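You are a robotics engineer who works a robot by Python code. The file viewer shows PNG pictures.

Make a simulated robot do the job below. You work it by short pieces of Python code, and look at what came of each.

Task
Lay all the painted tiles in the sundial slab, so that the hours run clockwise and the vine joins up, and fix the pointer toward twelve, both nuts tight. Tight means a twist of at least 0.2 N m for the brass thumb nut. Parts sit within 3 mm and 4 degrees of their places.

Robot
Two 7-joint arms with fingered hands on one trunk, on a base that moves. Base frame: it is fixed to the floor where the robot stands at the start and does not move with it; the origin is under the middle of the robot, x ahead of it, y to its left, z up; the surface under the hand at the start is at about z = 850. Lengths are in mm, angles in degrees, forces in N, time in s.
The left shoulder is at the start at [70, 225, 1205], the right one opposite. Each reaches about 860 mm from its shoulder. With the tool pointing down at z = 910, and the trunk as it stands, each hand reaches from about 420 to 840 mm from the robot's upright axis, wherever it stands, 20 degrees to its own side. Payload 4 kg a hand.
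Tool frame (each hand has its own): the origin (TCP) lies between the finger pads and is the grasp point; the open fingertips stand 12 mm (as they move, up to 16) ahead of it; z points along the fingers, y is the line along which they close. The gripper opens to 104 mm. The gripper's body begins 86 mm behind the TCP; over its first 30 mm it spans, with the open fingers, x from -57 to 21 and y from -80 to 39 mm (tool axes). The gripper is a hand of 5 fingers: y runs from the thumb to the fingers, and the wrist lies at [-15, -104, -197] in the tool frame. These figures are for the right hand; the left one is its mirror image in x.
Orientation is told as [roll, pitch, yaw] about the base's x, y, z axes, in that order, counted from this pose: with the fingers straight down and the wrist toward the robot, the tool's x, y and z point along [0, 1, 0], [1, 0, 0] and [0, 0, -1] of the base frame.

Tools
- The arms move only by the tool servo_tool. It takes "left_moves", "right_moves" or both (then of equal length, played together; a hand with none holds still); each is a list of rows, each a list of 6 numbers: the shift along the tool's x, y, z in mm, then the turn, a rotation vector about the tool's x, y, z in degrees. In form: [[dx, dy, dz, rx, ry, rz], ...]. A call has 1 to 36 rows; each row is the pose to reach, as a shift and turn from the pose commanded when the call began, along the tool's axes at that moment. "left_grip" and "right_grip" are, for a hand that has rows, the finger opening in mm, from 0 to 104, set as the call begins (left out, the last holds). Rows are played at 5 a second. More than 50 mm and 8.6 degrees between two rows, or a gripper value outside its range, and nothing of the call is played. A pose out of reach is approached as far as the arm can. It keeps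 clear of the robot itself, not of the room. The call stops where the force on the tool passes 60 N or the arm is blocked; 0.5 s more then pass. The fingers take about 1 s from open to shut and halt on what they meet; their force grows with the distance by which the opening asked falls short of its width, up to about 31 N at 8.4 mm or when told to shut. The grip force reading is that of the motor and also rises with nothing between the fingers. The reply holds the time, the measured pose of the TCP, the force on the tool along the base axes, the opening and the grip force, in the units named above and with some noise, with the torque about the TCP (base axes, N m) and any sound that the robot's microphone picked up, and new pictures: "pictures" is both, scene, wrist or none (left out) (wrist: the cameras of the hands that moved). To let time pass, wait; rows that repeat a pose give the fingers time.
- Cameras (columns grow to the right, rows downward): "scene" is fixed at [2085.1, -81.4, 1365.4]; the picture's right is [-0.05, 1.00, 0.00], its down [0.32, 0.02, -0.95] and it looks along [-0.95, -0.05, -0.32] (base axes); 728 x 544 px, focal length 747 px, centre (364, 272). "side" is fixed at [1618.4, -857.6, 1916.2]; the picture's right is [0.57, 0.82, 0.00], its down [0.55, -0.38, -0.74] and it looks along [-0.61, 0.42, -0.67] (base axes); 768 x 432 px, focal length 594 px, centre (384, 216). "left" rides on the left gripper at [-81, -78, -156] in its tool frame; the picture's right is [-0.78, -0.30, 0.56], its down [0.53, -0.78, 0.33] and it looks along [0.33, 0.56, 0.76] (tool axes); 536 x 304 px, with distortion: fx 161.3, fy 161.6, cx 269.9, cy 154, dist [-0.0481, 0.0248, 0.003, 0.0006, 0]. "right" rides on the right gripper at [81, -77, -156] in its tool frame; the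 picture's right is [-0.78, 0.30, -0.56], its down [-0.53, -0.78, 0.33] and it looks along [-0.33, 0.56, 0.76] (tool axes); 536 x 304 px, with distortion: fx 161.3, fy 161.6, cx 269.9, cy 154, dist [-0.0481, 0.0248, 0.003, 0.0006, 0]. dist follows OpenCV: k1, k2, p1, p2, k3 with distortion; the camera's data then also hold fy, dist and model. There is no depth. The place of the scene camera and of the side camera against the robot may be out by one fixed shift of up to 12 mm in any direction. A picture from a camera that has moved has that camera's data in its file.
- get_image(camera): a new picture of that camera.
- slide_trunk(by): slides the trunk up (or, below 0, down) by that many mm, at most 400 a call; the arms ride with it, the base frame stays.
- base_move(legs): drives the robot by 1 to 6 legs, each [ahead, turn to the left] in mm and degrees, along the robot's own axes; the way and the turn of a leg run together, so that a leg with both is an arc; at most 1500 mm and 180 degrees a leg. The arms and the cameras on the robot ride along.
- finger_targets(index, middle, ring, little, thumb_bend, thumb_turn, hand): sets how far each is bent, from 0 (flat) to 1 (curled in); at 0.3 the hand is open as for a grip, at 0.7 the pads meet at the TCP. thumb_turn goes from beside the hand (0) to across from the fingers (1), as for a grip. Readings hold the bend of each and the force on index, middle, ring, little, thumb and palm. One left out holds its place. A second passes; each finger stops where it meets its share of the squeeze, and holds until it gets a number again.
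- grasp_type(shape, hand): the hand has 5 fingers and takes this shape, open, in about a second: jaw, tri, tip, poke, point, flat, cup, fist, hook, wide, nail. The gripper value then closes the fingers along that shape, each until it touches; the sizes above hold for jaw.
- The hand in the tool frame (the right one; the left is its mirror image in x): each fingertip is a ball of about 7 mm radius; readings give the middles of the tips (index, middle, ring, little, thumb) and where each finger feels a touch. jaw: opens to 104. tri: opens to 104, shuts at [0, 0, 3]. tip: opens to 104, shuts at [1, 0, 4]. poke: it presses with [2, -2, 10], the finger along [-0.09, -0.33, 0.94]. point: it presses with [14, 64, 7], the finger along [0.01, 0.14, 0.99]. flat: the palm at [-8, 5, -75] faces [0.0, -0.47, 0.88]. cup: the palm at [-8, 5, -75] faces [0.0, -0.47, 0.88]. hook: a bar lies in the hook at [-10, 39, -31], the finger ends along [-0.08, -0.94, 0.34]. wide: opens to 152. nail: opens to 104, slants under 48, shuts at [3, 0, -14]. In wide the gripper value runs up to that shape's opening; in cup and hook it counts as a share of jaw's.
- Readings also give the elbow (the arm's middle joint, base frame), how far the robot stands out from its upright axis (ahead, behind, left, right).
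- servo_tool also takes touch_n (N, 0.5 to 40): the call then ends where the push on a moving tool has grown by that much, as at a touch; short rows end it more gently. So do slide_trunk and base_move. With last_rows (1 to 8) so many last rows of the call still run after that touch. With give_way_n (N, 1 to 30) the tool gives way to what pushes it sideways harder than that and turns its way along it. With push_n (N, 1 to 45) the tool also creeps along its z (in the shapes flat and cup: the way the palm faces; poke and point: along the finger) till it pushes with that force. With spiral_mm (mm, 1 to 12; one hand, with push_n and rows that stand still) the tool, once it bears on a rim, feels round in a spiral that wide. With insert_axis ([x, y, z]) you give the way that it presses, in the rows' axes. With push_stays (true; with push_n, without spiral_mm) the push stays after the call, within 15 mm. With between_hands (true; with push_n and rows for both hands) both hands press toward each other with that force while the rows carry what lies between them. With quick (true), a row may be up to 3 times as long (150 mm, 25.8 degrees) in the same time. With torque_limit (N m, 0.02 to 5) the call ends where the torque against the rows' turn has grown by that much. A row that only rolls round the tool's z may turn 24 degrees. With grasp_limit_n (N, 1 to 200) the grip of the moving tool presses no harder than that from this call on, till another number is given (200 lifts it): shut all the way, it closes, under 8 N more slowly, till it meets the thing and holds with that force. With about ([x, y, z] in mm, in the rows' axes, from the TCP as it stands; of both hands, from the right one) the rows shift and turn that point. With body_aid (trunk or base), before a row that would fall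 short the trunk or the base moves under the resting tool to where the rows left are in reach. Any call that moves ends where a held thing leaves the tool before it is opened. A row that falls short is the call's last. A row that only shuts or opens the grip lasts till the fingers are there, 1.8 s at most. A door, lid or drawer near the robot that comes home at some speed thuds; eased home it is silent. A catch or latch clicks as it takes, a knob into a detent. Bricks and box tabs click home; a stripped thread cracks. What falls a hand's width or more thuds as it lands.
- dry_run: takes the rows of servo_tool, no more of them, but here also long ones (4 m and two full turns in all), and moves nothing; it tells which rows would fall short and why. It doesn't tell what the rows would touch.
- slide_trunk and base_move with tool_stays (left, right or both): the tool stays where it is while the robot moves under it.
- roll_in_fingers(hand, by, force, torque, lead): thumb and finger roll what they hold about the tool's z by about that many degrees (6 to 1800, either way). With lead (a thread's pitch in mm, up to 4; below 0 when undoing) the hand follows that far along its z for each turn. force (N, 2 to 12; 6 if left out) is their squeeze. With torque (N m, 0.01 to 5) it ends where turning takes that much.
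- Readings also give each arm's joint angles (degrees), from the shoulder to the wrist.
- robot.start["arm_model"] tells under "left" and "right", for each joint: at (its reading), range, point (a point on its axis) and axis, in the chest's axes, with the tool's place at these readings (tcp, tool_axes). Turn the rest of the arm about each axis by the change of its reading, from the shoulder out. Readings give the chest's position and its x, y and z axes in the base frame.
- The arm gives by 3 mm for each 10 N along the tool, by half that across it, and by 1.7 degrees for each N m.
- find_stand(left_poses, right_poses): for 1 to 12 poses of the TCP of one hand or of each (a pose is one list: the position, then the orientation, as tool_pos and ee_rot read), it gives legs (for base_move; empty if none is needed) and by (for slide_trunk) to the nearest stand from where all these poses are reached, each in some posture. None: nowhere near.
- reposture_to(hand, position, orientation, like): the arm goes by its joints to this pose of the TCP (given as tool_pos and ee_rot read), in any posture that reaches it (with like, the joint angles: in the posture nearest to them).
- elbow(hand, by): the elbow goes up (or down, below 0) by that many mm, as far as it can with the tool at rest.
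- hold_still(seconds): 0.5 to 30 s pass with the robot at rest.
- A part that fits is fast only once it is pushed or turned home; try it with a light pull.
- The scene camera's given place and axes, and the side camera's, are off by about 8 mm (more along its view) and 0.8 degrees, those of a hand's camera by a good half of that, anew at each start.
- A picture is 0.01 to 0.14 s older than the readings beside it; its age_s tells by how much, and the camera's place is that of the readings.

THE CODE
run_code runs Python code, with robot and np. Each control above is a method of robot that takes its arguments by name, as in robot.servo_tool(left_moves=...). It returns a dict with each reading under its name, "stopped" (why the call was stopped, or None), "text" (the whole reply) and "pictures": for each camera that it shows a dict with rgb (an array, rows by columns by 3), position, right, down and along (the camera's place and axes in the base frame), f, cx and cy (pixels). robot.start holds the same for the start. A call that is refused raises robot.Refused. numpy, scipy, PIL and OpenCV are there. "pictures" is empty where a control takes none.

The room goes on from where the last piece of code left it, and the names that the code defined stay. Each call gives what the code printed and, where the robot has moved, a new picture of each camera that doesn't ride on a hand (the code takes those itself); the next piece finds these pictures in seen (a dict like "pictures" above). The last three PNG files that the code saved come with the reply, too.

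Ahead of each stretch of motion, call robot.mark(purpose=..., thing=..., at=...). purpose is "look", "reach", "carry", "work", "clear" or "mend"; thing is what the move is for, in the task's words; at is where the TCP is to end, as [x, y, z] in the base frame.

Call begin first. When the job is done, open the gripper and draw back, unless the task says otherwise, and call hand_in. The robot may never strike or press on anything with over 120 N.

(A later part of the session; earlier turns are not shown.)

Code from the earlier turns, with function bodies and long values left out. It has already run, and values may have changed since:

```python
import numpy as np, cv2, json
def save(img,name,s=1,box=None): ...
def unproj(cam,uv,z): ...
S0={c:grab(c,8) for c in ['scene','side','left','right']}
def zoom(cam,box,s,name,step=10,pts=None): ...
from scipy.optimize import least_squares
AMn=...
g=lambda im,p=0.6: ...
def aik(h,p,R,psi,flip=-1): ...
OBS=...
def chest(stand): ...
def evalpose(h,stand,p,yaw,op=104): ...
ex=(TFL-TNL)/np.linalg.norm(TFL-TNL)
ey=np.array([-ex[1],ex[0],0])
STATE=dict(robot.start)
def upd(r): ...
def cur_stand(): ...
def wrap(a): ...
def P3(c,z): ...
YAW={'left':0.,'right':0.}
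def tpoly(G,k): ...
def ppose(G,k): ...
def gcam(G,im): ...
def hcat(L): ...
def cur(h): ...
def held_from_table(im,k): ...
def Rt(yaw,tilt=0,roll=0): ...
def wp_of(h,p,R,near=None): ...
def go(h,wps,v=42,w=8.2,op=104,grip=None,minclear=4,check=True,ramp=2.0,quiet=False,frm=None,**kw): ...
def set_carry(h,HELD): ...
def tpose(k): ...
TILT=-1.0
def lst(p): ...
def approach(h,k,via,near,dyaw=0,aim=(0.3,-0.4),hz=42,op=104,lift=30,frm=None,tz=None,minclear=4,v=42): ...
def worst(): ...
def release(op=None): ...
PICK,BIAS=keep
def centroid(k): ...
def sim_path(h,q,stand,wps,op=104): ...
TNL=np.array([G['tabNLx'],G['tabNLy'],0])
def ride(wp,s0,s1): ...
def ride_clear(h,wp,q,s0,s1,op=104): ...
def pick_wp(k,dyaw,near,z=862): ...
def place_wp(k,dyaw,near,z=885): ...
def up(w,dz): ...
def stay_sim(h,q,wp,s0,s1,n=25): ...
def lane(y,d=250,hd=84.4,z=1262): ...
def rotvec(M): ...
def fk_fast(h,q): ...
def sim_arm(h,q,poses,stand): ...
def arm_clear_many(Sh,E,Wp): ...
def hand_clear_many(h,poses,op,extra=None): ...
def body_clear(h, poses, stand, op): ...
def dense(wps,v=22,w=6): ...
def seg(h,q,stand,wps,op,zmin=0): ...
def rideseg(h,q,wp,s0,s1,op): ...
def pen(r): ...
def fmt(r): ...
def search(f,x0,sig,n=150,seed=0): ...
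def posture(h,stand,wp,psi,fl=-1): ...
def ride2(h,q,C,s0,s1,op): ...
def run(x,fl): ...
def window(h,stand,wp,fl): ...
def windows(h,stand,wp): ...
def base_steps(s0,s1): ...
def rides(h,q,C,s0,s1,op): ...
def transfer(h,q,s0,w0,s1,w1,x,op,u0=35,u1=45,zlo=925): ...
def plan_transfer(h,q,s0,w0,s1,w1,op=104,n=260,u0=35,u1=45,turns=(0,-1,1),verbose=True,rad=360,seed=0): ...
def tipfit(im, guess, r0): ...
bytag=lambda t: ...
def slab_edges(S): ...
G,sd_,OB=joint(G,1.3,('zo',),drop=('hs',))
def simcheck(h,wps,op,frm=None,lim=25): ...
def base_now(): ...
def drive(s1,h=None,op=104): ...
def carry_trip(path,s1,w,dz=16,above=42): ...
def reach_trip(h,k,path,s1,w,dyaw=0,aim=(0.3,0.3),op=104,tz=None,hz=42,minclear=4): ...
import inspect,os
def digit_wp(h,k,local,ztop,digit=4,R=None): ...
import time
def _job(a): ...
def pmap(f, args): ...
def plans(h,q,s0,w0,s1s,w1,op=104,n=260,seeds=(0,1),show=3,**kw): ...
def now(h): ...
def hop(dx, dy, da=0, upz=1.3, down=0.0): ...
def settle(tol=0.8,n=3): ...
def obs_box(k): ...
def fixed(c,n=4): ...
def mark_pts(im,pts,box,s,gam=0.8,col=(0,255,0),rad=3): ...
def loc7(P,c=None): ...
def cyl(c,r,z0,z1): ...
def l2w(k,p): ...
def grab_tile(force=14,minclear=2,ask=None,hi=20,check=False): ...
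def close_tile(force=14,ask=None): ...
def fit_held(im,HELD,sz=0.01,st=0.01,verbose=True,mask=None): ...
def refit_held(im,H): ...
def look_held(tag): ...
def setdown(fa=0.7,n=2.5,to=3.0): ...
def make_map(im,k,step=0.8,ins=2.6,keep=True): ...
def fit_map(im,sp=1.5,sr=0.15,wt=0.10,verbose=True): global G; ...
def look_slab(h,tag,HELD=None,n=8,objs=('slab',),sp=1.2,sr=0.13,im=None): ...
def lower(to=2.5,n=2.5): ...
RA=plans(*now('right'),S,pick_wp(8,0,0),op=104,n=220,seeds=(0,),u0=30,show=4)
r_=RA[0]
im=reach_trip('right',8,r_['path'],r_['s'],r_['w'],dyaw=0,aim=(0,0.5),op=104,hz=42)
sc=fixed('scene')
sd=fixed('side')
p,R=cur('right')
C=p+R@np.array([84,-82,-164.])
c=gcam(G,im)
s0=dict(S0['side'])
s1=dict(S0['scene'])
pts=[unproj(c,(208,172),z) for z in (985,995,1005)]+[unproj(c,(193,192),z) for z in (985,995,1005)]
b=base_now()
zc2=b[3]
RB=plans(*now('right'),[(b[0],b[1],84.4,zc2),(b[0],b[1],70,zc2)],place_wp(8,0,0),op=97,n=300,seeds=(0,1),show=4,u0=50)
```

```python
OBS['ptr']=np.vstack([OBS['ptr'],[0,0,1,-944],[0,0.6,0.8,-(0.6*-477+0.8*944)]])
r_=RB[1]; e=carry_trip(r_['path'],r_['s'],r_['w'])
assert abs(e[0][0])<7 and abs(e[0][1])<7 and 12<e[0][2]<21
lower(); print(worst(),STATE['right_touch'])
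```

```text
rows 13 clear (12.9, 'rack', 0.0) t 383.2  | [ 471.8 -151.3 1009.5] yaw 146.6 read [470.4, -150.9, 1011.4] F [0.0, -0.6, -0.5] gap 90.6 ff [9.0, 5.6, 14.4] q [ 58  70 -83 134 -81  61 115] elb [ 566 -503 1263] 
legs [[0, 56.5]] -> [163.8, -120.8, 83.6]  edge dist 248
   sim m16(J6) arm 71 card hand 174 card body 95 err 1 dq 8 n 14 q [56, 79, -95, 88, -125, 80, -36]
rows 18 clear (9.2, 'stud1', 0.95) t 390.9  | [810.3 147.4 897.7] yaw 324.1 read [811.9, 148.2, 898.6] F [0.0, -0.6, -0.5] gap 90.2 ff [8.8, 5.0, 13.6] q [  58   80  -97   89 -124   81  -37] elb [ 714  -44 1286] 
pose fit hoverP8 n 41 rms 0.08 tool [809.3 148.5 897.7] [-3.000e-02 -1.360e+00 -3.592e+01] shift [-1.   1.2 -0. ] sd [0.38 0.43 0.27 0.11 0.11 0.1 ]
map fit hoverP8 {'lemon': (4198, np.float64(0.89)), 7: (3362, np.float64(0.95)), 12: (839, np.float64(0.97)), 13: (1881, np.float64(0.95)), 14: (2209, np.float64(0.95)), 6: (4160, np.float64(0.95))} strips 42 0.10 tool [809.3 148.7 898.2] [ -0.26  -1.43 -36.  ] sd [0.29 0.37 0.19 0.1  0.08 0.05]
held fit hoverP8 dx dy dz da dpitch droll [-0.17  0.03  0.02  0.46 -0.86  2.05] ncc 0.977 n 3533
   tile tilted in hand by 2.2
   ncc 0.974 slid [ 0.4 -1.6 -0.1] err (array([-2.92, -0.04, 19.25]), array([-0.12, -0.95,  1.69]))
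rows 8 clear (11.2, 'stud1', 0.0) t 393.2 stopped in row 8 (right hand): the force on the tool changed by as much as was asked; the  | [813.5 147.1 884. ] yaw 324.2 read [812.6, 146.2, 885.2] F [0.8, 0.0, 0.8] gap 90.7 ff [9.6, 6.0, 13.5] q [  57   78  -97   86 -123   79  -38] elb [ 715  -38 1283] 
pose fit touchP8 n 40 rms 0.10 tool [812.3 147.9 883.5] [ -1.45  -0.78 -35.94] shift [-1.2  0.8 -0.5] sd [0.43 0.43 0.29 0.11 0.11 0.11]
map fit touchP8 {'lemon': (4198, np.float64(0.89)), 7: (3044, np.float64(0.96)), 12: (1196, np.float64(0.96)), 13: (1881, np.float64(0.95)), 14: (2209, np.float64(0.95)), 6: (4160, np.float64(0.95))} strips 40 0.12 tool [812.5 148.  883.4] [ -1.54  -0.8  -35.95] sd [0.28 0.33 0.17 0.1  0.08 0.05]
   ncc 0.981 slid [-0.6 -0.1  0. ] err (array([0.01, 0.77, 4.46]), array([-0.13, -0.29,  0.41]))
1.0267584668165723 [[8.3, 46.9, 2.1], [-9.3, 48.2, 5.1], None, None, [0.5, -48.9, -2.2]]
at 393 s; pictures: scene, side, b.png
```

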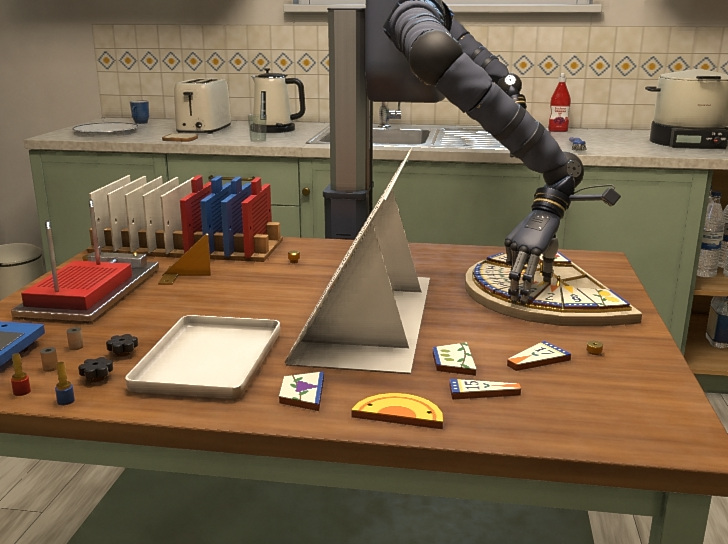

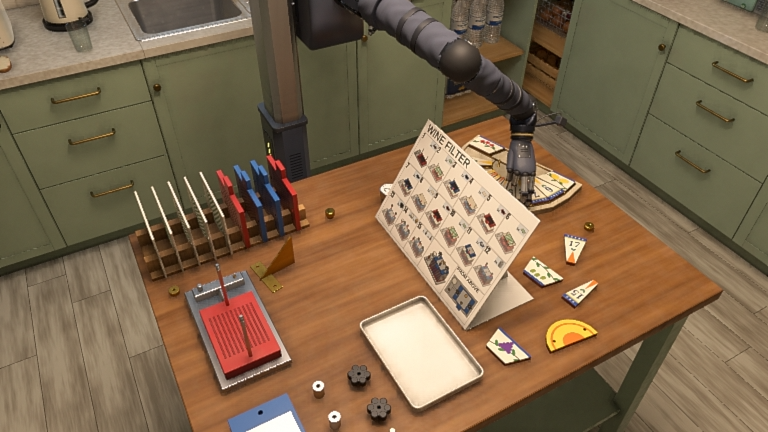

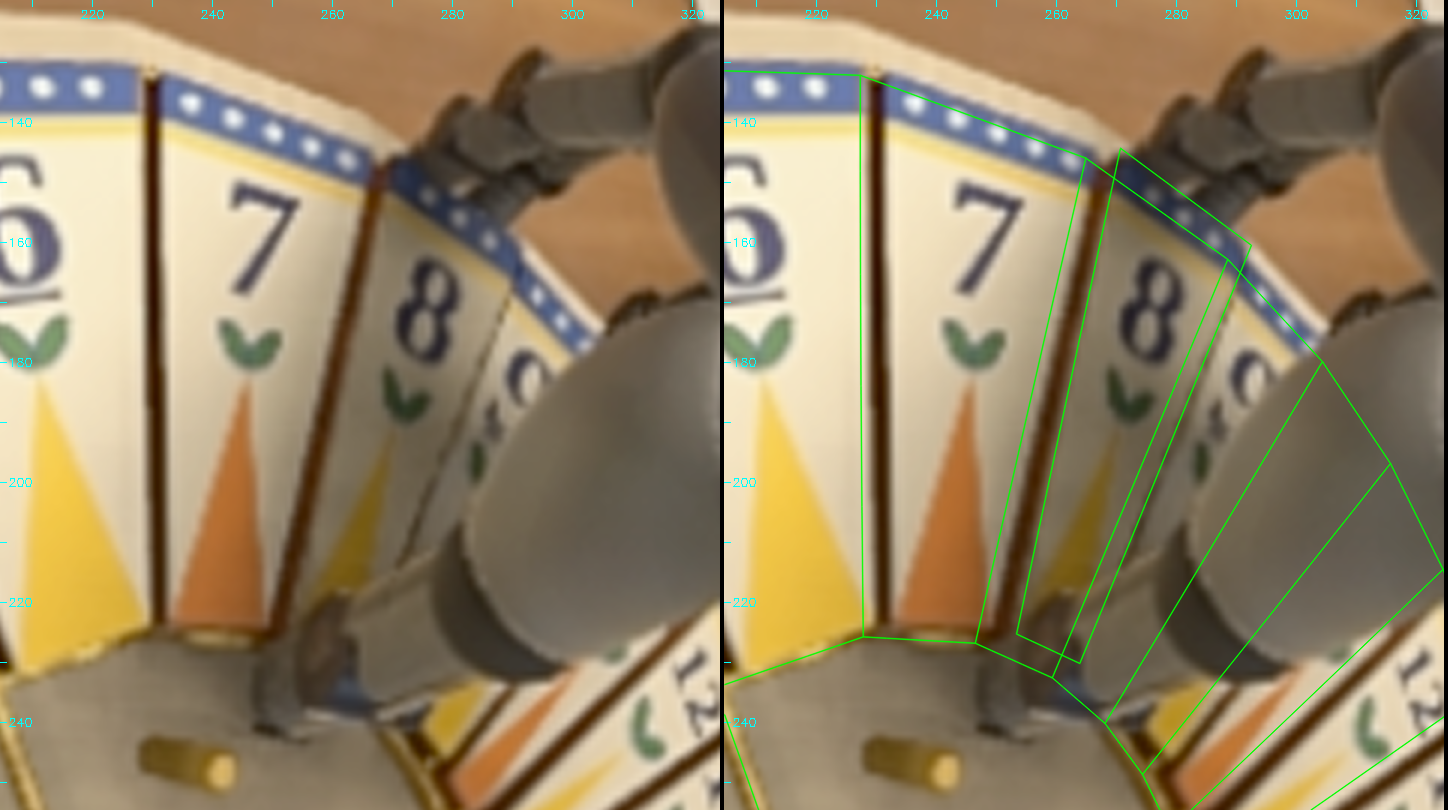

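```python
im=release(); print(make_map(im,8))
```

```text
t 395.1  | [811.8 146.  883.4] yaw 324.3 read [812.1, 146.4, 884.4] F [-0.1, 0.0, -0.7] gap 102.7 ff [0.6, 0.0, 0.0] q [  57   78  -97   86 -122   79  -39] elb [ 718  -34 1281] 
pose fit rel8 n 41 rms 0.06 tool [811.5 148.  882.9] [ -1.57  -0.4  -35.79] shift [-0.3  2.  -0.5] sd [0.4  0.43 0.29 0.11 0.12 0.1 ]
map fit rel8 {'lemon': (4198, np.float64(0.89)), 7: (3362, np.float64(0.96)), 12: (1080, np.float64(0.96)), 13: (1881, np.float64(0.95)), 14: (2209, np.float64(0.95)), 6: (4160, np.float64(0.94))} strips 41 0.09 tool [811.4 148.1 883.4] [ -1.81  -0.46 -35.92] sd [0.28 0.33 0.17 0.1  0.08 0.05]
held fit rel8 dx dy dz da dpitch droll [ 0.13  0.69  0.52 -0.3  -0.42  0.18] ncc 0.975 n 4119
laid 8 (array([0.13, 0.69, 0.52]), array([-0.3 , -0.42,  0.18]))
0.9256010396361274
at 395 s; pictures: scene, side, c.png
```

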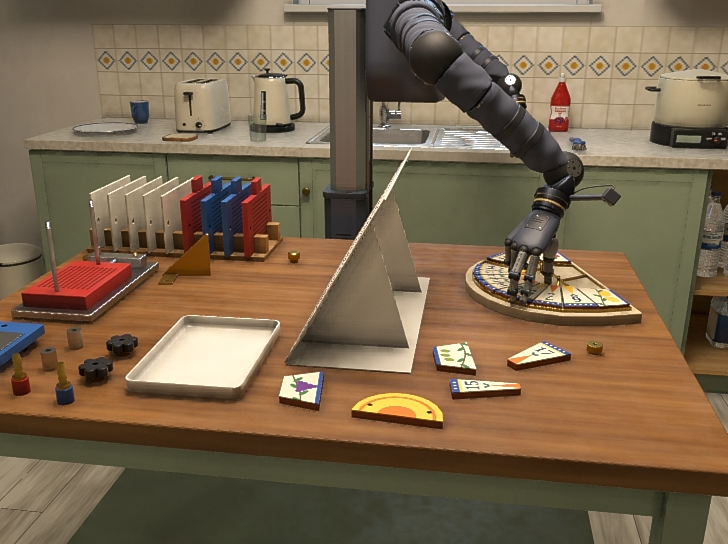

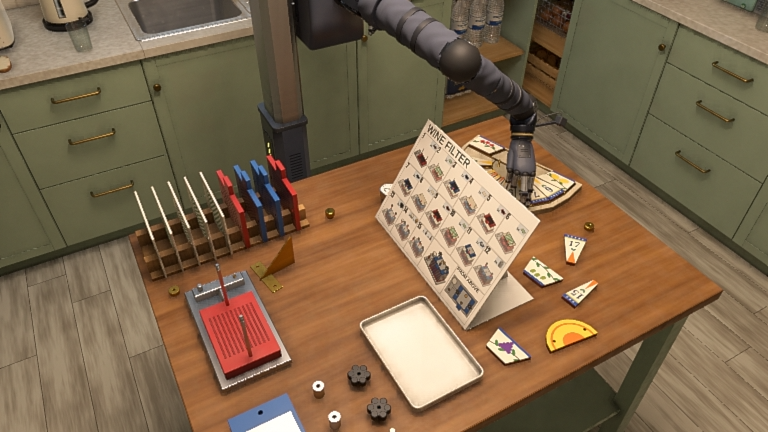

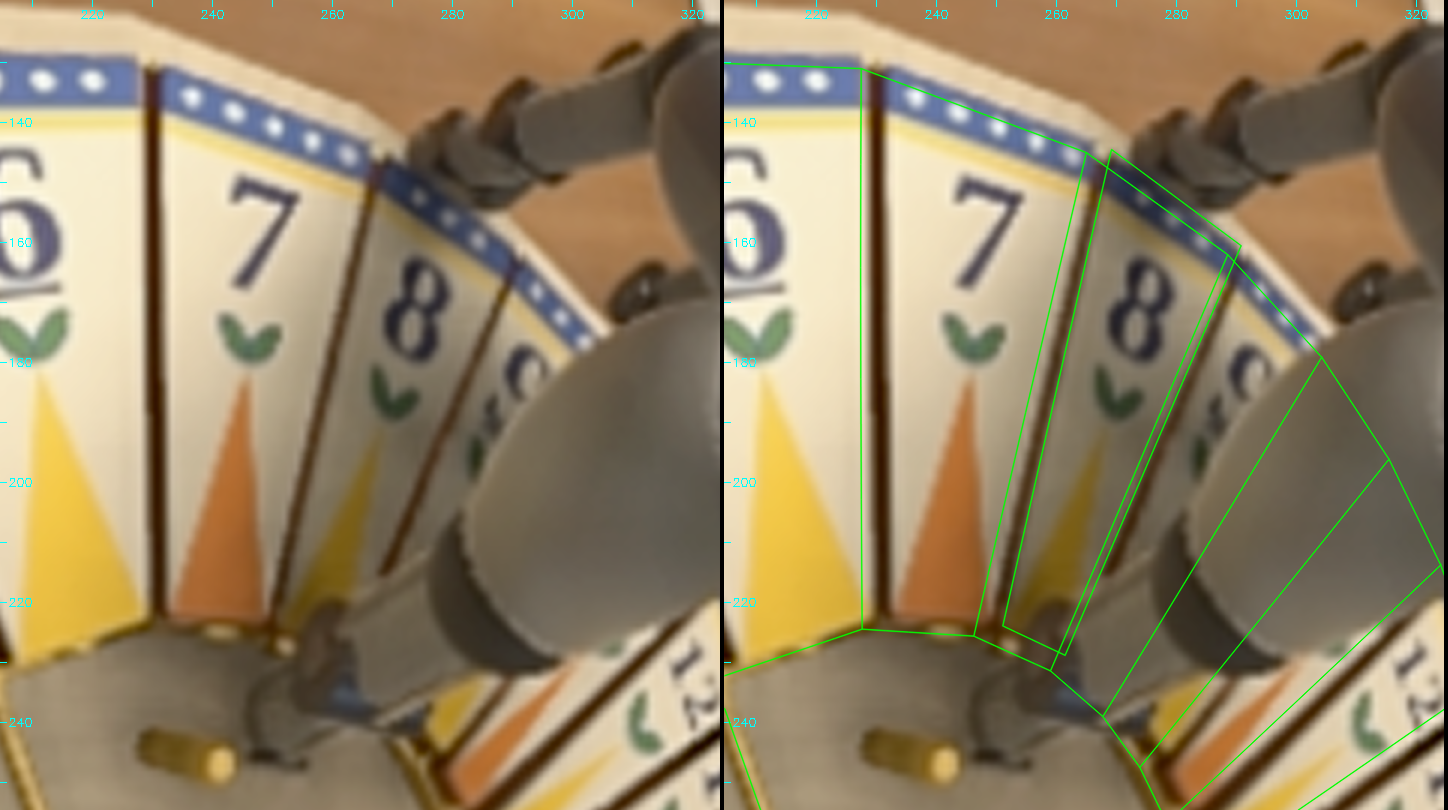

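```python
for k in (15,17,'olive','grape','sun'):
    print(k,np.round(tpoly(G,k),1).tolist(),np.round(ppose(G,k)[0],1),round(ppose(G,k)[1],1), (np.round(tpose(k)[0]),round(tpose(k)[1],1)) if k!='sun' else '')
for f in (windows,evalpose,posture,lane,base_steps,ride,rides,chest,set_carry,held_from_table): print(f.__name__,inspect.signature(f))
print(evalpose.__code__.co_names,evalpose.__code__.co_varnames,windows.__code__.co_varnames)
print(windows('right',base_now(),place_wp(8,0,0)))
```

```text
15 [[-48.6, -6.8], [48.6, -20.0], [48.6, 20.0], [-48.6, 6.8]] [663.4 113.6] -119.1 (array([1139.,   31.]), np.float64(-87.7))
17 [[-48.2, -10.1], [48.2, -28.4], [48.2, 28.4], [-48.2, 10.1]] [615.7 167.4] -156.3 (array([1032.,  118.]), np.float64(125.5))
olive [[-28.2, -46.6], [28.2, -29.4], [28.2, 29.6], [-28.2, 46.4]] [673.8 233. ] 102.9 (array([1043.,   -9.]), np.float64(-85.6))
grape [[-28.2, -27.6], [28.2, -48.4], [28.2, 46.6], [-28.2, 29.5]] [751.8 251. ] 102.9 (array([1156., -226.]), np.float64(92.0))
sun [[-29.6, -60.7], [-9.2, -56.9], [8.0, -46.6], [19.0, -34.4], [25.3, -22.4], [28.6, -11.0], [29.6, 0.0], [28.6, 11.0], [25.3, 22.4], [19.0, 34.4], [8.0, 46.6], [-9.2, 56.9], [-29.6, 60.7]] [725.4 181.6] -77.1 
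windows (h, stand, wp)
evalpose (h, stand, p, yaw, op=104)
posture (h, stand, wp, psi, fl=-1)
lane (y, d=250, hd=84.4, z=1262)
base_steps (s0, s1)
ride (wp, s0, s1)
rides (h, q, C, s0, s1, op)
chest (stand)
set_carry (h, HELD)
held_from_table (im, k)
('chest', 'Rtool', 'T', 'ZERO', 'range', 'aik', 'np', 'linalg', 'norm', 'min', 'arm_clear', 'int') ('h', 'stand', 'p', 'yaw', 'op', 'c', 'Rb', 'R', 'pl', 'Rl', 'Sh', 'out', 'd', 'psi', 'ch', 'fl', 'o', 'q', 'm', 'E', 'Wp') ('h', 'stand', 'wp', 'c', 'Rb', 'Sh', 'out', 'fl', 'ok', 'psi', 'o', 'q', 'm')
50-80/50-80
at 395 s; pictures: none, as the robot has not moved
```

```python
G['xsun'],G['ysun'],G['asun']=0,0,0
A_,B_=np.array([1241,-34.]),np.array([1218,-154.]); mid=(A_+B_)/2; d=(A_-B_)/np.linalg.norm(A_-B_); nrm=np.array([-d[1],d[0]])
G['xsun'],G['ysun']=mid+29.6*nrm; G['asun']=np.degrees(np.arctan2(nrm[1],nrm[0])); print(tpose('sun'))
for hh in ('right','left'):
    for k,dy in ((15,0),(17,0),('olive',0),('olive',180),('grape',0),('grape',180),('sun',0),('sun',180)):
        op=104 if k in(15,17) else 72
        w=pick_wp(k,dy,0); w2=place_wp(k,dy,0)
        a=hand_clear_many(hh,[(w[0],Rt(w[1]))],op); b_=hand_clear_many(hh,[(w2[0],Rt(w2[1]))],op-8)
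        print(hh,k,dy,'pick yaw %.0f clear %.0f %s'%(w[1],*a),'| place yaw %.0f clear %.0f %s'%(w2[1],*b_))
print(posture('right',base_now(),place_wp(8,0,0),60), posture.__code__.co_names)
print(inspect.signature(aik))
```

```text
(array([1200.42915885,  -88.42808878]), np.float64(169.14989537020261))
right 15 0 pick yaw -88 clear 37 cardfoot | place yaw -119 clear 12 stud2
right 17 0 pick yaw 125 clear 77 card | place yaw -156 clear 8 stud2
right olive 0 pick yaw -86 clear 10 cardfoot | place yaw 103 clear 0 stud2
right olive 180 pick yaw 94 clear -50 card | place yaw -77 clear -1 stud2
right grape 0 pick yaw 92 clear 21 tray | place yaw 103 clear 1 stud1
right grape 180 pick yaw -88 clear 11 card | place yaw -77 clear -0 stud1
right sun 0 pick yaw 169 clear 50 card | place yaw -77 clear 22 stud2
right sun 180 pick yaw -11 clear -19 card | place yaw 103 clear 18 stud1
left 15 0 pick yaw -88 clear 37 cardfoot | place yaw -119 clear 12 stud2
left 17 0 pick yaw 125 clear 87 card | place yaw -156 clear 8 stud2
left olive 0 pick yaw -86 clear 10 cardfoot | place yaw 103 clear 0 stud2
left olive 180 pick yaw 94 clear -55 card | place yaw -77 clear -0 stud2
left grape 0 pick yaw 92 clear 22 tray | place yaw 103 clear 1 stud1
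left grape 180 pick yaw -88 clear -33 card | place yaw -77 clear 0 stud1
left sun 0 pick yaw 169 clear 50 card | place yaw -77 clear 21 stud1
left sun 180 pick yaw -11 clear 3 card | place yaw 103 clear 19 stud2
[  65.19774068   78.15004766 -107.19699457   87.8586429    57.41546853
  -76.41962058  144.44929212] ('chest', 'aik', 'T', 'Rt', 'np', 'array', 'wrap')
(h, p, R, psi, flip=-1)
at 395 s; pictures: none, as the robot has not moved
```

```python
def lane2(s,hd,z,d=252):
    P=TNL[:2]+ex[:2]*s+ey[:2]*d; return (P[0],P[1],hd,z)
def best_post(h,stand,wp,fls=(-1,1),psis=range(-10,101,10)):
    c,Rb=chest(stand); pl=Rb.T@(wp[0]-c); Rl=Rb.T@Rt(*wp[1:]); rg=AMn[h]['rng']; best=(-99,None)
    for fl in fls:
        for psi in psis:
            try: q=posture(h,stand,wp,psi,fl)
            except Exception: continue
            if q is None: continue
            M=np.minimum(q-rg[:,0],rg[:,1]-q); M[3]=min(q[3]-12,rg[3,1]-q[3]+8); M[2]+=10
            Ps=c+fk_fast(h,q)[2][[1,3,5]]@Rb.T; ac=arm_clear_many(Ps[None,0],Ps[None,1],Ps[None,2])[0]
            sc_=min(M.min()*1.5,ac,45)
            if sc_>best[0]: best=(sc_,fl,psi,int(M.min()),int(M.argmin())+1,int(ac))
    return best
POS={'p15':pick_wp(15,0,0),'p17':pick_wp(17,0,0),'pO':pick_wp('olive',0,0),'pG':pick_wp('grape',180,0),'pS':pick_wp('sun',0,0),
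     'q15':place_wp(15,0,0),'q17':place_wp(17,0,0),'qO':place_wp('olive',0,0),'qG':place_wp('grape',180,0),'qS':place_wp('sun',0,0)}
def scanjob(a):
    h,st=a; return [best_post(h,st,w)[0] for w in POS.values()]
t0=time.time()
ST=[(s,hd,z) for z in (1300,) for s in (450,550,650,750) for hd in (-5,-30,-55,-80,-105)]
res=pmap(scanjob,[('right',lane2(*s)) for s in ST])
print('        ',' '.join('%4s'%k for k in POS))
for s,r in zip(ST,res): print(s,' '.join('%4.0f'%v for v in r))
print(time.time()-t0)
```

```text
p15  p17   pO   pG   pS  q15  q17   qO   qG   qS
(450, -5, 1300)   45   45   39  -10   36  -11  -13    1  -32  -22
(450, -30, 1300)   45   45   45  -12  -99   21   16   45  -14    5
(450, -55, 1300)   45   45   45  -99  -99   36   25   35   14   25
(450, -80, 1300)   23  -99   45  -99  -99   45   38   45   21   35
(450, -105, 1300)  -99  -99  -99  -99  -99   45   45   44   41   45
(550, -5, 1300)   32   45   27   12   45  -21  -22   -8  -29  -26
(550, -30, 1300)   45   45   45  -10   39   12    9   41  -13    0
(550, -55, 1300)   45   45   45  -10  -99   45   39   45   27   39
(550, -80, 1300)   45   38   45  -99  -99   45   45   39   26   -5
(550, -105, 1300)   -1  -99   19  -99  -99   45   45   42   42   45
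(650, -5, 1300)   16   45   11   13   45  -25  -27  -15  -31  -26
(650, -30, 1300)   40   45   45   -8   40    4    2   15  -15   -4
(650, -55, 1300)   45   45   45   -6   12   43   41   45   29   45
(650, -80, 1300)   45   45   45  -99  -99   39   40   43   41   45
(650, -105, 1300)   29    9   44  -99  -99   45   45   38   45   45
(750, -5, 1300)    4   13    0   13   45  -20  -20  -99  -36  -30
(750, -30, 1300)   40   45   34    0   43    2    0   10  -14   -9
(750, -55, 1300)   45   45   -4   -4   39   45   35   45   17   32
(750, -80, 1300)   45   45   45  -99  -99   45   45   40   45   45
(750, -105, 1300)   45   28   45  -99  -99   45   45   36   45   45
4.803674221038818
at 395 s; pictures: none, as the robot has not moved
```

```python
t0=time.time(); zc2=cur_stand()[3]
ST=[(s,hd,z) for z in (int(zc2),1280) for s in (590,650,700) for hd in (-5,-18,-30,-55,-65,-75)]
res=pmap(scanjob,[('right',lane2(*s)) for s in ST])
print('        ',' '.join('%4s'%k for k in POS))
for s,r in zip(ST,res): print(s,' '.join('%4.0f'%v for v in r))
print(time.time()-t0)
print(STATE['left_tool_pos'],STATE['left_elbow'],[ (k,v) for k,v in STATE.items() if 'stands out' in k or 'out from' in k])
```

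```text
p15  p17   pO   pG   pS  q15  q17   qO   qG   qS
(590, -5, 1330)   19   45   11    4   45  -22  -24  -15  -28  -27
(590, -18, 1330)   11   42   29   -6   45  -10  -10    2  -27  -16
(590, -30, 1330)   45   45   45   -8   45    6    5   16  -13   -7
(590, -55, 1330)   45   45   45   -7  -99   40   31   45   24   45
(590, -65, 1330)   45   45   45  -99  -99   45   40   45   38   45
(590, -75, 1330)   45   45   45  -99  -99   -5   -5   45   37   45
(650, -5, 1330)    7   45    6   13    4  -24  -25  -17  -31  -23
(650, -18, 1330)   23   45   16   -3   45  -13  -13   -2  -28  -18
(650, -30, 1330)   12   -7   45   -5   45    3    3   13  -14   -9
(650, -55, 1330)   45   45   45   -4  -99   32   30   45   15   45
(650, -65, 1330)   45   45   45  -99  -99   45   42   45   45   45
(650, -75, 1330)   45   45   45  -99  -99   45   45   45   45   45
(700, -5, 1330)    3   20    0   13   45  -19  -20  -15  -34  -24
(700, -18, 1330)   16   45   25    2   45  -14  -16   -6  -27  -18
(700, -30, 1330)   24   45   33   -3   45    0    0   10  -14   -9
(700, -55, 1330)   45   45   45   -4   34   34   30   45   11   37
(700, -65, 1330)   45   45   45   -2  -99   45   45   45   45   45
(700, -75, 1330)   45   45   45  -99  -99   45   45   34   45   45
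(590, -5, 1280)   37   45   26   13   45  -22  -22   -9  -28  -27
(590, -18, 1280)   37   45   45    5   38   -5   -7    5  -22  -17
(590, -30, 1280)   42   45   45   -8   40   13   11   31  -12    0
(590, -55, 1280)   45   45   45   -9  -99   45   38   45   31   43
(590, -65, 1280)   45   44   45  -99  -99   45   45   45   27   41
(590, -75, 1280)   45   45   45  -99  -99   45   45   33   26   41
(650, -5, 1280)   25   45   19   13   45  -25  -27  -13  -31  -27
(650, -18, 1280)   35   45   34   13   40   -7   -9   -1  -24  -20
(650, -30, 1280)   37   45   45   -3   38    7    6   17  -14   -2
(650, -55, 1280)   45   43   45   -9   25   39   37   45   37   45
(650, -65, 1280)   45   42   45   -6  -99   45   45   45   39   45
(650, -75, 1280)   45   44   45  -99  -99   45   45    6   37   45
(700, -5, 1280)   16   45    7   13   45  -25  -25  -18  -33  -24
(700, -18, 1280)   33   45   29   13   41  -10  -10   -2  -26  -20
(700, -30, 1280)   35   45   45    2   40    2    2   14  -16   -4
(700, -55, 1280)   45   41   45   -7   38   38   37   45   28   45
(700, -65, 1280)   45   41   45   -6    7   45   45   45   45   45
(700, -75, 1280)   45   43   45  -99  -99   45   45   39   45   45
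7.787119626998901
[-154.9, 255.8, 947.4] [-384.7, 10.3, 1325.9] [('stands out', [439.0, 270.0, 619.0, 685.0])]
at 395 s; pictures: none, as the robot has not moved
```

```python
def integrate(s0,legs,n=12):
    x,y,a=s0[:3]; out=[(x,y,a,s0[3])]
    for L,t in legs:
        for i in range(n):
            am=np.radians(a+t/n/2); x+=L/n*np.cos(am); y+=L/n*np.sin(am); a+=t/n; out.append((x,y,a,s0[3]))
    return out
def table_gap(s):
    # distance of the axis from the top's edge, and from the legs
    u=(np.array(s[:2])-TNL[:2])@ex[:2]; v=(np.array(s[:2])-TNL[:2])@ey[:2]
    d=lambda u0,u1,v0,v1:np.hypot(max(u0-u,0,u-u1),max(v0-v,0,v-v1))
    return d(0,860,-1195,0),min(d(26,96,-96,-26),d(764,834,-96,-26),d(26,96,-1169,-1099))
def ride_check(h,q,C,stands,op):
    s0=stands[0]; Ps=fk_fast(h,q)[2][[1,3,5]]; P=[];A=[]
    for s in stands:
        w=ride(C,s0,s); P.append((w[0],Rt(*w[1:]))); c,Rb=chest(s); A.append(c+Ps@Rb.T)
    A=np.array(A); return arm_clear_many(A[:,0],A[:,1],A[:,2]),hand_clear_many(h,P,op),np.round(np.min([table_gap(s) for s in stands],0))
b=base_now(); print(b,table_gap(b))
SG=lane2(690,-5.5,b[3],260); print(SG)
legs1=[[250,9],[270,-9],[440,-91.0]]
st=integrate(b,legs1); print(np.round(st[-1]),table_gap(st[-1]))
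L=np.hypot(SG[0]-st[-1][0],SG[1]-st[-1][1]); print(L,np.degrees(np.arctan2(SG[1]-st[-1][1],SG[0]-st[-1][0])))
allst=integrate(b,legs1+[[L,0]])
h='right'; w0=wp_of(h,*cur(h)); q0=np.array(STATE['right_joint angles'])
for C in [(np.array([640,130,960.]),330,TILT),(np.array([620,160,980.]),340,TILT),(np.array([600,120,980.]),330,TILT),(np.array([600,60,980.]),330,TILT),(np.array([630,60,980.]),345,TILT)]:
    q,r=seg(h,q0,b,[w0,up(w0,35),C],104,930); print(C[0],C[1],fmt(r)); print('    ',ride_check(h,q,C,allst,104), np.round(ride(C,b,allst[-1])[0]))
```

```text
(163.8, -120.8, 83.6, 1330.6) (np.float64(248.37932767673485), np.float64(531.7440123093355))
(np.float64(1176.2440080259494), np.float64(596.1537956865645), -5.5, 1330.6)
[ 492.  642.   -7. 1331.] (np.float64(239.90233956140827), np.float64(266.7518899651654))
685.5670820493257 -3.8686148884492866
[640. 130. 960.] 330 m12(J6) arm 69 card hand 30 stud1 body 222 err 1 dq 5 n 7 q [61, 79, -95, 124, -125, 103, -15]
     ((np.float64(78.32436499912714), 'card'), (np.float64(52.557430416534544), 'stud1'), array([218., 255.])) [1415.   74.  960.]
[620. 160. 980.] 340 m9(J6) arm 70 card hand 34 stud1 body 209 err 1 dq 5 n 7 q [64, 76, -94, 127, -127, 106, -21]
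     ((np.float64(82.07062336211342), 'card'), (np.float64(72.55743041653454), 'stud1'), array([218., 255.])) [1445.   93.  980.]
[600. 120. 980.] 330 m6(J6) arm 70 card hand 33 stud1 body 184 err 1 dq 5 n 8 q [62, 77, -94, 131, -122, 109, -7]
     ((np.float64(81.76910188648989), 'card'), (np.float64(72.55743041653454), 'stud1'), array([218., 255.])) [1405.  114.  980.]
[600.  60. 980.] 330 m9(J6) arm 70 card hand 32 stud1 body 151 err 1 dq 5 n 9 q [58, 85, -98, 140, -127, 106, -4]
     ((np.float64(70.48333218898372), 'card'), (np.float64(61.41335429061439), 'card'), array([218., 255.])) [1345.  115.  980.]
[630.  60. 980.] 345 m11(J4) arm 62 card hand 32 stud1 body 163 err 1 dq 6 n 8 q [57, 92, -100, 141, -140, 99, -21]
     ((np.float64(62.22402708459041), 'card'), (np.float64(60.20675328005434), 'card'), array([218., 255.])) [1345.   85.  980.]
at 395 s; pictures: none, as the robot has not moved
```

```python
legs1=[[270,10],[285,-9.2],[462,-92.6]]
st=integrate(b,legs1); print(np.round(st[-1]),table_gap(st[-1]), np.round([table_gap(s) for s in st[::3]]).tolist())
L=np.hypot(SG[0]-st[-1][0],SG[1]-st[-1][1]); print(L,np.degrees(np.arctan2(SG[1]-st[-1][1],SG[0]-st[-1][0])))
allst=integrate(b,legs1+[[L,0]]); print(np.round(allst[-1]))
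opts=[]
for C in [(np.array([690,130,960.]),330,TILT),(np.array([700,90,960.]),335,TILT),(np.array([690,130,960.]),355,TILT)]:
    q,r=seg(h,q0,b,[w0,up(w0,35),C],104,930); print(C[0],C[1],fmt(r)); C2=ride(C,b,allst[-1]); print('    ',ride_check(h,q,C,allst,104), np.round(C2[0]),C2[1]); opts.append((C,q,C2))
def plan_local(h,q,s,w0,w1,op=104,u0=0,u1=45,n=200,nv=1,seed=0,turns=(0,),zmin=None,x0=None):
    out=[]
    for t in turns:
        W1=(w1[0],w0[1]+wrap(w1[1]-w0[1])+360*t,w1[2])+tuple(w1[3:]); a=up(w0,u0); b_=up(W1,u1)
        def path(x): return [(np.array(x[4*i:4*i+3]),x[4*i+3],TILT) for i in range(nv)]
        def ev(x):
            return seg(h,np.array(q),s,[w0]+([a] if u0 else [])+path(x)+[b_,W1],op,max(W1[0][2]+u1,w0[0][2]+u0 if u0 else 0)+8 if zmin is None else zmin)
        xi=np.concatenate([np.append(a[0]+(b_[0]-a[0])*(i+1)/(nv+1)+[0,0,25],a[1]+(b_[1]-a[1])*(i+1)/(nv+1)) for i in range(nv)]) if x0 is None else x0
        x,c=search(lambda x:pen(ev(x)[1]),xi,[30,30,15,15]*nv,n=n,seed=seed); q2,r=ev(x); print('cost %.0f yaw %.0f->%.0f'%(c,w0[1],W1[1]),np.round(x).astype(int).tolist(),fmt(r))
        out.append(dict(q=q2,w=W1,via=path(x),cost=c,s=s))
    return min(out,key=lambda r:r['cost'])
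for C,q,C2 in opts:
    r_=plan_local(h,q,allst[-1],C2,pick_wp('grape',180,0),op=72,n=120)
```

```text
[ 501.  689.   -8. 1331.] (np.float64(286.7794085969729), np.float64(313.2494459135899)) [[248.0, 532.0], [249.0, 475.0], [252.0, 425.0], [259.0, 381.0], [268.0, 348.0], [278.0, 325.0], [285.0, 314.0], [289.0, 315.0], [290.0, 318.0], [291.0, 325.0], [290.0, 327.0], [289.0, 323.0], [287.0, 313.0]]
681.6801241670884 -7.799914044623527
[1176.  591.   -8. 1331.]
[690. 130. 960.] 330 m18(J6) arm 70 card hand 29 stud1 body 264 err 1 dq 5 n 6 q [61, 84, -95, 119, -126, 97, -24]
     ((np.float64(86.13872129773813), 'card'), (np.float64(52.557430416534544), 'stud1'), array([248., 291.])) [1410.   58.  960.] 238.19999999999996
[700.  90. 960.] 335 m23(J6) arm 69 card hand 30 stud1 body 249 err 1 dq 6 n 6 q [59, 92, -97, 125, -132, 92, -27]
     ((np.float64(74.60683415746053), 'card'), (np.float64(52.557430416534544), 'stud1'), array([248., 291.])) [1369.   49.  960.] 243.19999999999996
[690. 130. 960.] 355 m21(J5) arm 70 card hand 29 stud1 body 236 err 1 dq 6 n 6 q [59, 90, -98, 126, -143, 88, -40]
     ((np.float64(72.16918597403583), 'card'), (np.float64(52.557430416534544), 'stud1'), array([248., 291.])) [1410.   58.  960.] 263.19999999999993
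Traceback (most recent call last):
  File "code153", line 20, in <module>
    r_=plan_local(h,q,allst[-1],C2,pick_wp('grape',180,0),op=72,n=120)
  File "code153", line 11, in plan_local
    W1=(w1[0],w0[1]+wrap(w1[1]-w0[1])+360*t,w1[2])+tuple(w1[3:]); a=up(w0,u0); b_=up(W1,u1)
                                            ~~^^^
IndexError: tuple index out of range
at 395 s; pictures: none, as the robot has not moved
```

```python
print(pick_wp('grape',180,0), C2, up(w0,10))
```

```text
(array([1155.68907777, -226.22930942,  862.        ]), np.float64(-87.95695478431526)) (array([1409.72944622,   57.62191108,  960.        ]), 238.19999999999996, -1.0) (array([811.80830554, 146.02412333, 893.4431373 ]), np.float64(324.31172891163646), np.float64(-0.46270494609183027), np.float64(-1.660790675192993))
at 395 s; pictures: none, as the robot has not moved
```

```python
ROLL=[0.0]
def grasp_wp(h,k,dyaw,aim,z,near):
    c,a=tpose(k); yaw=near+wrap(a+dyaw-near)
    return (P3(c-(Rt(yaw)@np.array([aim[0],aim[1],0]))[:2],z),yaw,TILT,ROLL[0])
for rl in (0,-4,-6):
    ROLL[0]=rl; w=grasp_wp(h,'grape',180,(0,0),862,272); print(rl,hand_clear_many(h,[(w[0],Rt(*w[1:]))],72),np.round(w[0]+Rt(*w[1:])@np.array([-15,-104,-197.])))
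ROLL[0]=-4; wG=grasp_wp(h,'grape',180,(0,0),862,272)
for C,q,C2 in opts:
    r_=plan_local(h,q,allst[-1],C2,wG,op=72,n=150)
```

```text
0 (np.float64(10.265283352464394), 'card') [1137. -119. 1057.]
-4 (np.float64(17.461387706589903), 'tray') [1151. -119. 1058.]
-6 (np.float64(17.681303597022634), 'tray') [1158. -119. 1058.]
cost 101 yaw 238->272 [1235, -66, 956, 273] m1(J5) arm 16 card hand 27 card body 253 err 3 dq 13 n 13 q [69, 97, -146, 68, -163, 13, -40]
cost 100 yaw 243->272 [1260, -66, 927, 272] m1(J5) arm 16 card hand 37 card body 251 err 3 dq 12 n 12 q [69, 97, -146, 68, -163, 13, -40]
cost 101 yaw 263->272 [1232, -65, 949, 271] m1(J5) arm 16 card hand 27 card body 237 err 3 dq 13 n 13 q [69, 97, -146, 68, -163, 13, -40]
at 395 s; pictures: none, as the robot has not moved
```

```python
def evalC(x,verbose=False):
    A=(np.array(x[0:3]),x[3],TILT); C=(np.array(x[4:7]),x[7],TILT); B=(np.array(x[8:11]),x[11],TILT)
    q,r1=seg(h,q0,b,[w0,up(w0,35),A,C],104,930); ac,hc,gp=ride_check(h,q,C,allst[::2],104); C2=ride(C,b,allst[-1]); W=(wG[0],wG[1]-360)+wG[2:]
    q2,r2=seg(h,q,allst[-1],[C2,B,up(W,45),W],72,915)
    if verbose: print(np.round(x).astype(int).tolist()); print('  ',fmt(r1)); print('   ride',ac,hc,np.round(C2[0]),C2[1]); print('  ',fmt(r2)); return dict(path=([up(w0,35),A,C],[B]),w=W,q=q2)
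    return pen(r1)+pen(r2)+1.2*max(0,55-ac[0])+2*max(0,40-hc[0])
def job(a):
    x,c=search(evalC,a[0],[30,30,15,18]*3,n=300,seed=a[1]); return x,c
t0=time.time()
R_=pmap(job,[([720,140,960,240,660,150,970,150,1280,-40,960,-20],0),([720,160,960,260,680,150,970,190,1280,-20,960,20],1)])
RC=[evalC(x,True) for x,c in R_]; print([c for x,c in R_],time.time()-t0)
```

```text
[667, 101, 947, 243, 624, 166, 960, 147, 1331, -42, 964, -22]
   m17(J6) arm 70 card hand 26 stud1 body 292 err 1 dq 6 n 20 q [55, 97, -92, 105, -47, 40, 91]
   ride (np.float64(77.98095715962702), 'card') (np.float64(52.790752670107054), 'stud1') [1448.  122.  960.] 55.456526281857606
   m15(J7) arm 18 card hand 26 card body 302 err 1 dq 10 n 17 q [56, 95, -138, 68, 5, -13, 157]
[753, 63, 970, 272, 615, 182, 975, 191, 1403, 36, 968, 21]
   m17(J6) arm 70 card hand 32 stud1 body 292 err 1 dq 6 n 16 q [64, 84, -90, 94, -55, 73, 70]
   ride (np.float64(94.17262276458504), 'card') (np.float64(67.60496704609852), 'stud1') [1464.  131.  975.] 98.74334220545367
   m15(J7) arm 18 card hand 26 card body 301 err 1 dq 10 n 22 q [56, 95, -138, 68, 4, -13, 157]
[np.float64(81.45292001684902), np.float64(81.36817618770866)] 17.074578523635864
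at 395 s; pictures: none, as the robot has not moved
```

```python
r_=RC[0]; robot.mark(purpose='reach',thing='vine tile (grape)',at=lst(wG[0]))
simcheck(h,r_['path'][0],104); go(h,r_['path'][0],op=104)
def drive_legs(legs,h='right',op=104):
    s0=base_now(); st=integrate(s0,legs); ac,hc,gp=ride_check(h,np.array(STATE[h+'_joint angles']),wp_of(h,*cur(h)),st,op); print('ride',ac,hc,gp)
    if ac[0]<25 or hc[0]<15 or gp[0]<240 or gp[1]<278: raise Exception('ride too close')
    r=upd(robot.base_move(legs=[[float(a),float(c)] for a,c in legs])); e=r['robot x, y, heading']; print('legs',legs,'->',e,r['stopped'] or '','planned',np.round(st[-1][:3]),np.round(table_gap(e)))
    for hh in YAW: YAW[hh]+=sum(c for a,c in legs)+wrap(e[2]-s0[2]-sum(c for a,c in legs))
    if r['stopped']: raise Exception(r['stopped'])
drive_legs(legs1)
```

```text
rows 24 clear (8.9, 'stud1', 0.0) t 400.8  | [624.2 164.  960.2] yaw 147.3 read [624.5, 166.4, 959.9] F [0.7, 0.0, -0.1] gap 102.2 ff [0.1, 0.0, 0.0] q [ 50  98 -87 105 -45  40  90] elb [ 717 -128 1344] 
ride (np.float64(76.30553387013921), 'card') (np.float64(52.760967518460006), 'stud1') [248. 313.]
legs [[270, 10], [285, -9.2], [462, -92.6]] -> [494.8, 712.7, -4.9]  planned [501. 689.  -8.] [310. 337.]
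at 409 s; pictures: scene, side
```

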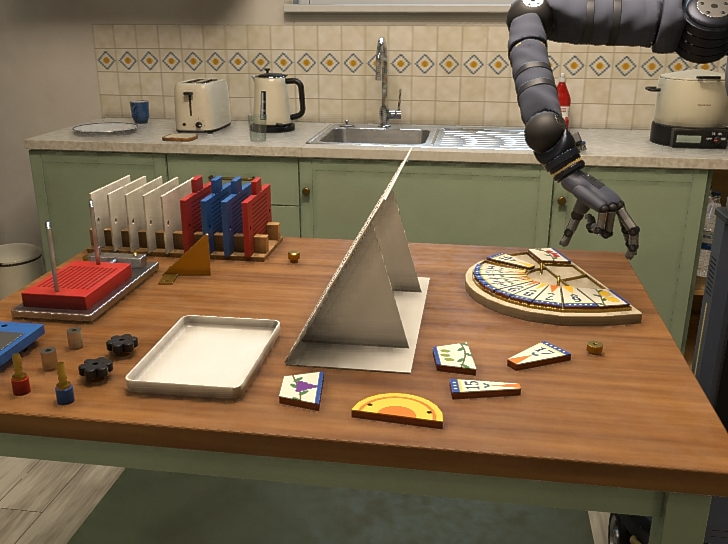

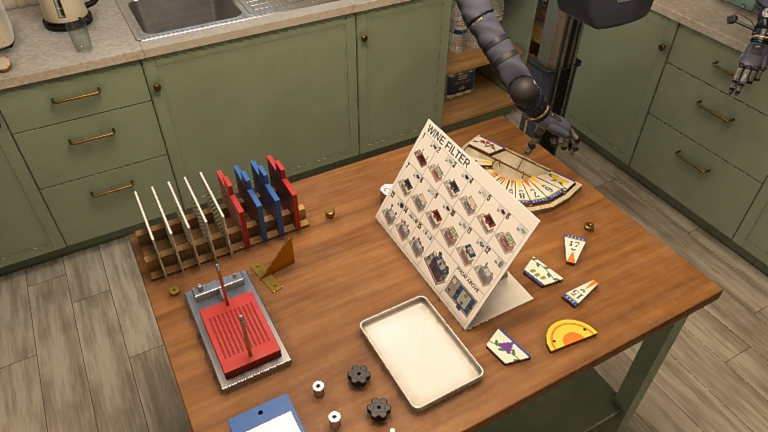

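```python
b=base_now()
def arcs(b,T):
    def f(x):
        e=integrate(b,[[x[0],x[1]],[x[0],x[2]]])[-1]; return [e[0]-T[0],e[1]-T[1],10*(e[2]-T[2])]
    x=least_squares(f,[np.hypot(T[0]-b[0],T[1]-b[1])/2,0,0]).x; return [[round(x[0],1),round(x[1],1)],[round(x[0],1),round(x[2],1)]]
SG=lane2(690,-6,b[3],263); lg=arcs(b,SG); print(lg)
drive_legs(lg)
r_=plan_local(h,STATE['right_joint angles'],base_now(),wp_of(h,*cur(h)),wG,op=72,n=200); print(YAW)
```

```text
[[np.float64(345.8), np.float64(-8.6)], [np.float64(345.8), np.float64(7.5)]]
ride (np.float64(129.76511594850004), 'card') (np.float64(52.20485355635776), 'stud1') [263. 298.]
legs [[np.float64(345.8), np.float64(-8.6)], [np.float64(345.8), np.float64(7.5)]] -> [1177.3, 597.7, -6.5]  planned [1176.  599.   -6.] [262. 297.]
cost 71 yaw 57->-88 [1292, -74, 980, -44] m10(J7) arm 21 card hand 26 card body 294 err 1 dq 13 n 19 q [63, 97, -146, 66, 0, -11, 162]
{'left': np.float64(-66.3947229463776), 'right': np.float64(57.20422306487354)}
at 413 s; pictures: scene, side
```

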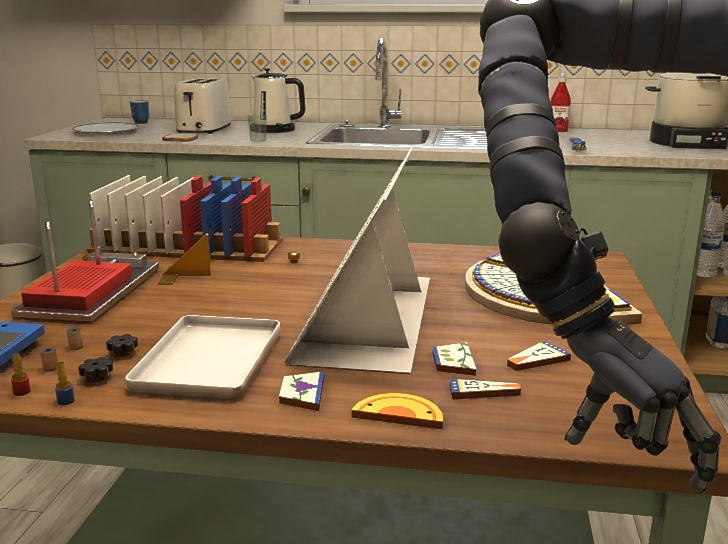

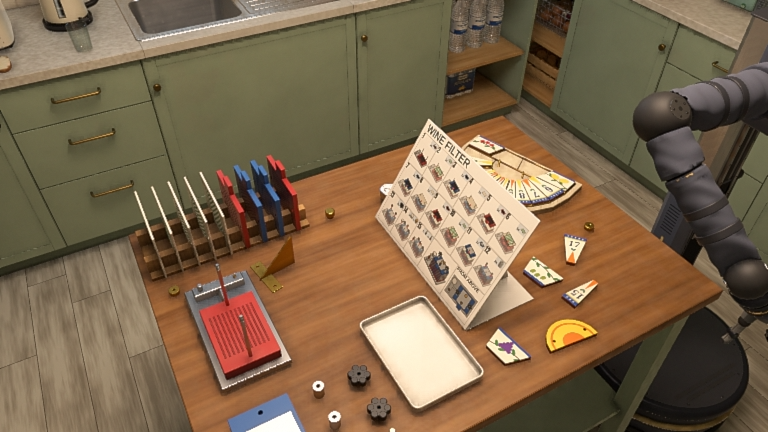

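```python
ROLL[0]=-4; wh=grasp_wp(h,'grape',180,(-25,0),G['zt']+52,-88)
print(fmt(simcheck(h,r_['via']+[wh],72)))
im=approach(h,'grape',r_['via'],near=-88,dyaw=180,aim=(-25,0),op=72,lift=0,tz=10.3,hz=42)
print(STATE['right_fingertips'])
q=np.array(STATE['right_joint angles']); w1=grasp_wp(h,'grape',180,(0,0),882,-88); w2=grasp_wp(h,'grape',180,(0,0),860,-88)
print(fmt(seg(h,q,base_now(),[wp_of(h,*cur(h)),w1,w2],72,0)[1]))
save(zoom(g(im['rgb'],0.8),(0,0,536,304),2.6,None),'b.png')
```

```text
m24(J2) arm 37 card hand 231 card body 294 err 1 dq 5 n 17 q [38, 102, -115, 74, 24, -13, 136]
rows 20 clear (28.3, 'tray', 0.98) t 417.8  | [1181.9 -224.1  904.4] yaw -88.0 read [1180.4, -223.0, 907.3] F [-0.1, 1.0, 0.7] gap 71.2 ff [0.1, 0.0, 0.0] q [  33  102 -112   74   24  -13  137] elb [1148   47 1366] 
table grape [(np.float64(1158.46), np.float64(2.77), np.float64(0.21)), (np.float64(-228.08), np.float64(-1.85), np.float64(0.2)), (np.float64(91.8), np.float64(-0.24), np.float64(0.42))] n 20 rms 0.09
[[8.7, 42.8, 4.2], [-8.5, 42.4, 4.2], [-24.6, -6.7, -55.5], [-35.9, -8.4, -61.9], [0.3, -43.7, 3.1]]
m7(J7) arm 26 card hand 15 tray body 530 err 0 dq 13 n 2 q [61, 96, -146, 65, -1, -10, 165]
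at 418 s; pictures: scene, side, a.png, b.png
```

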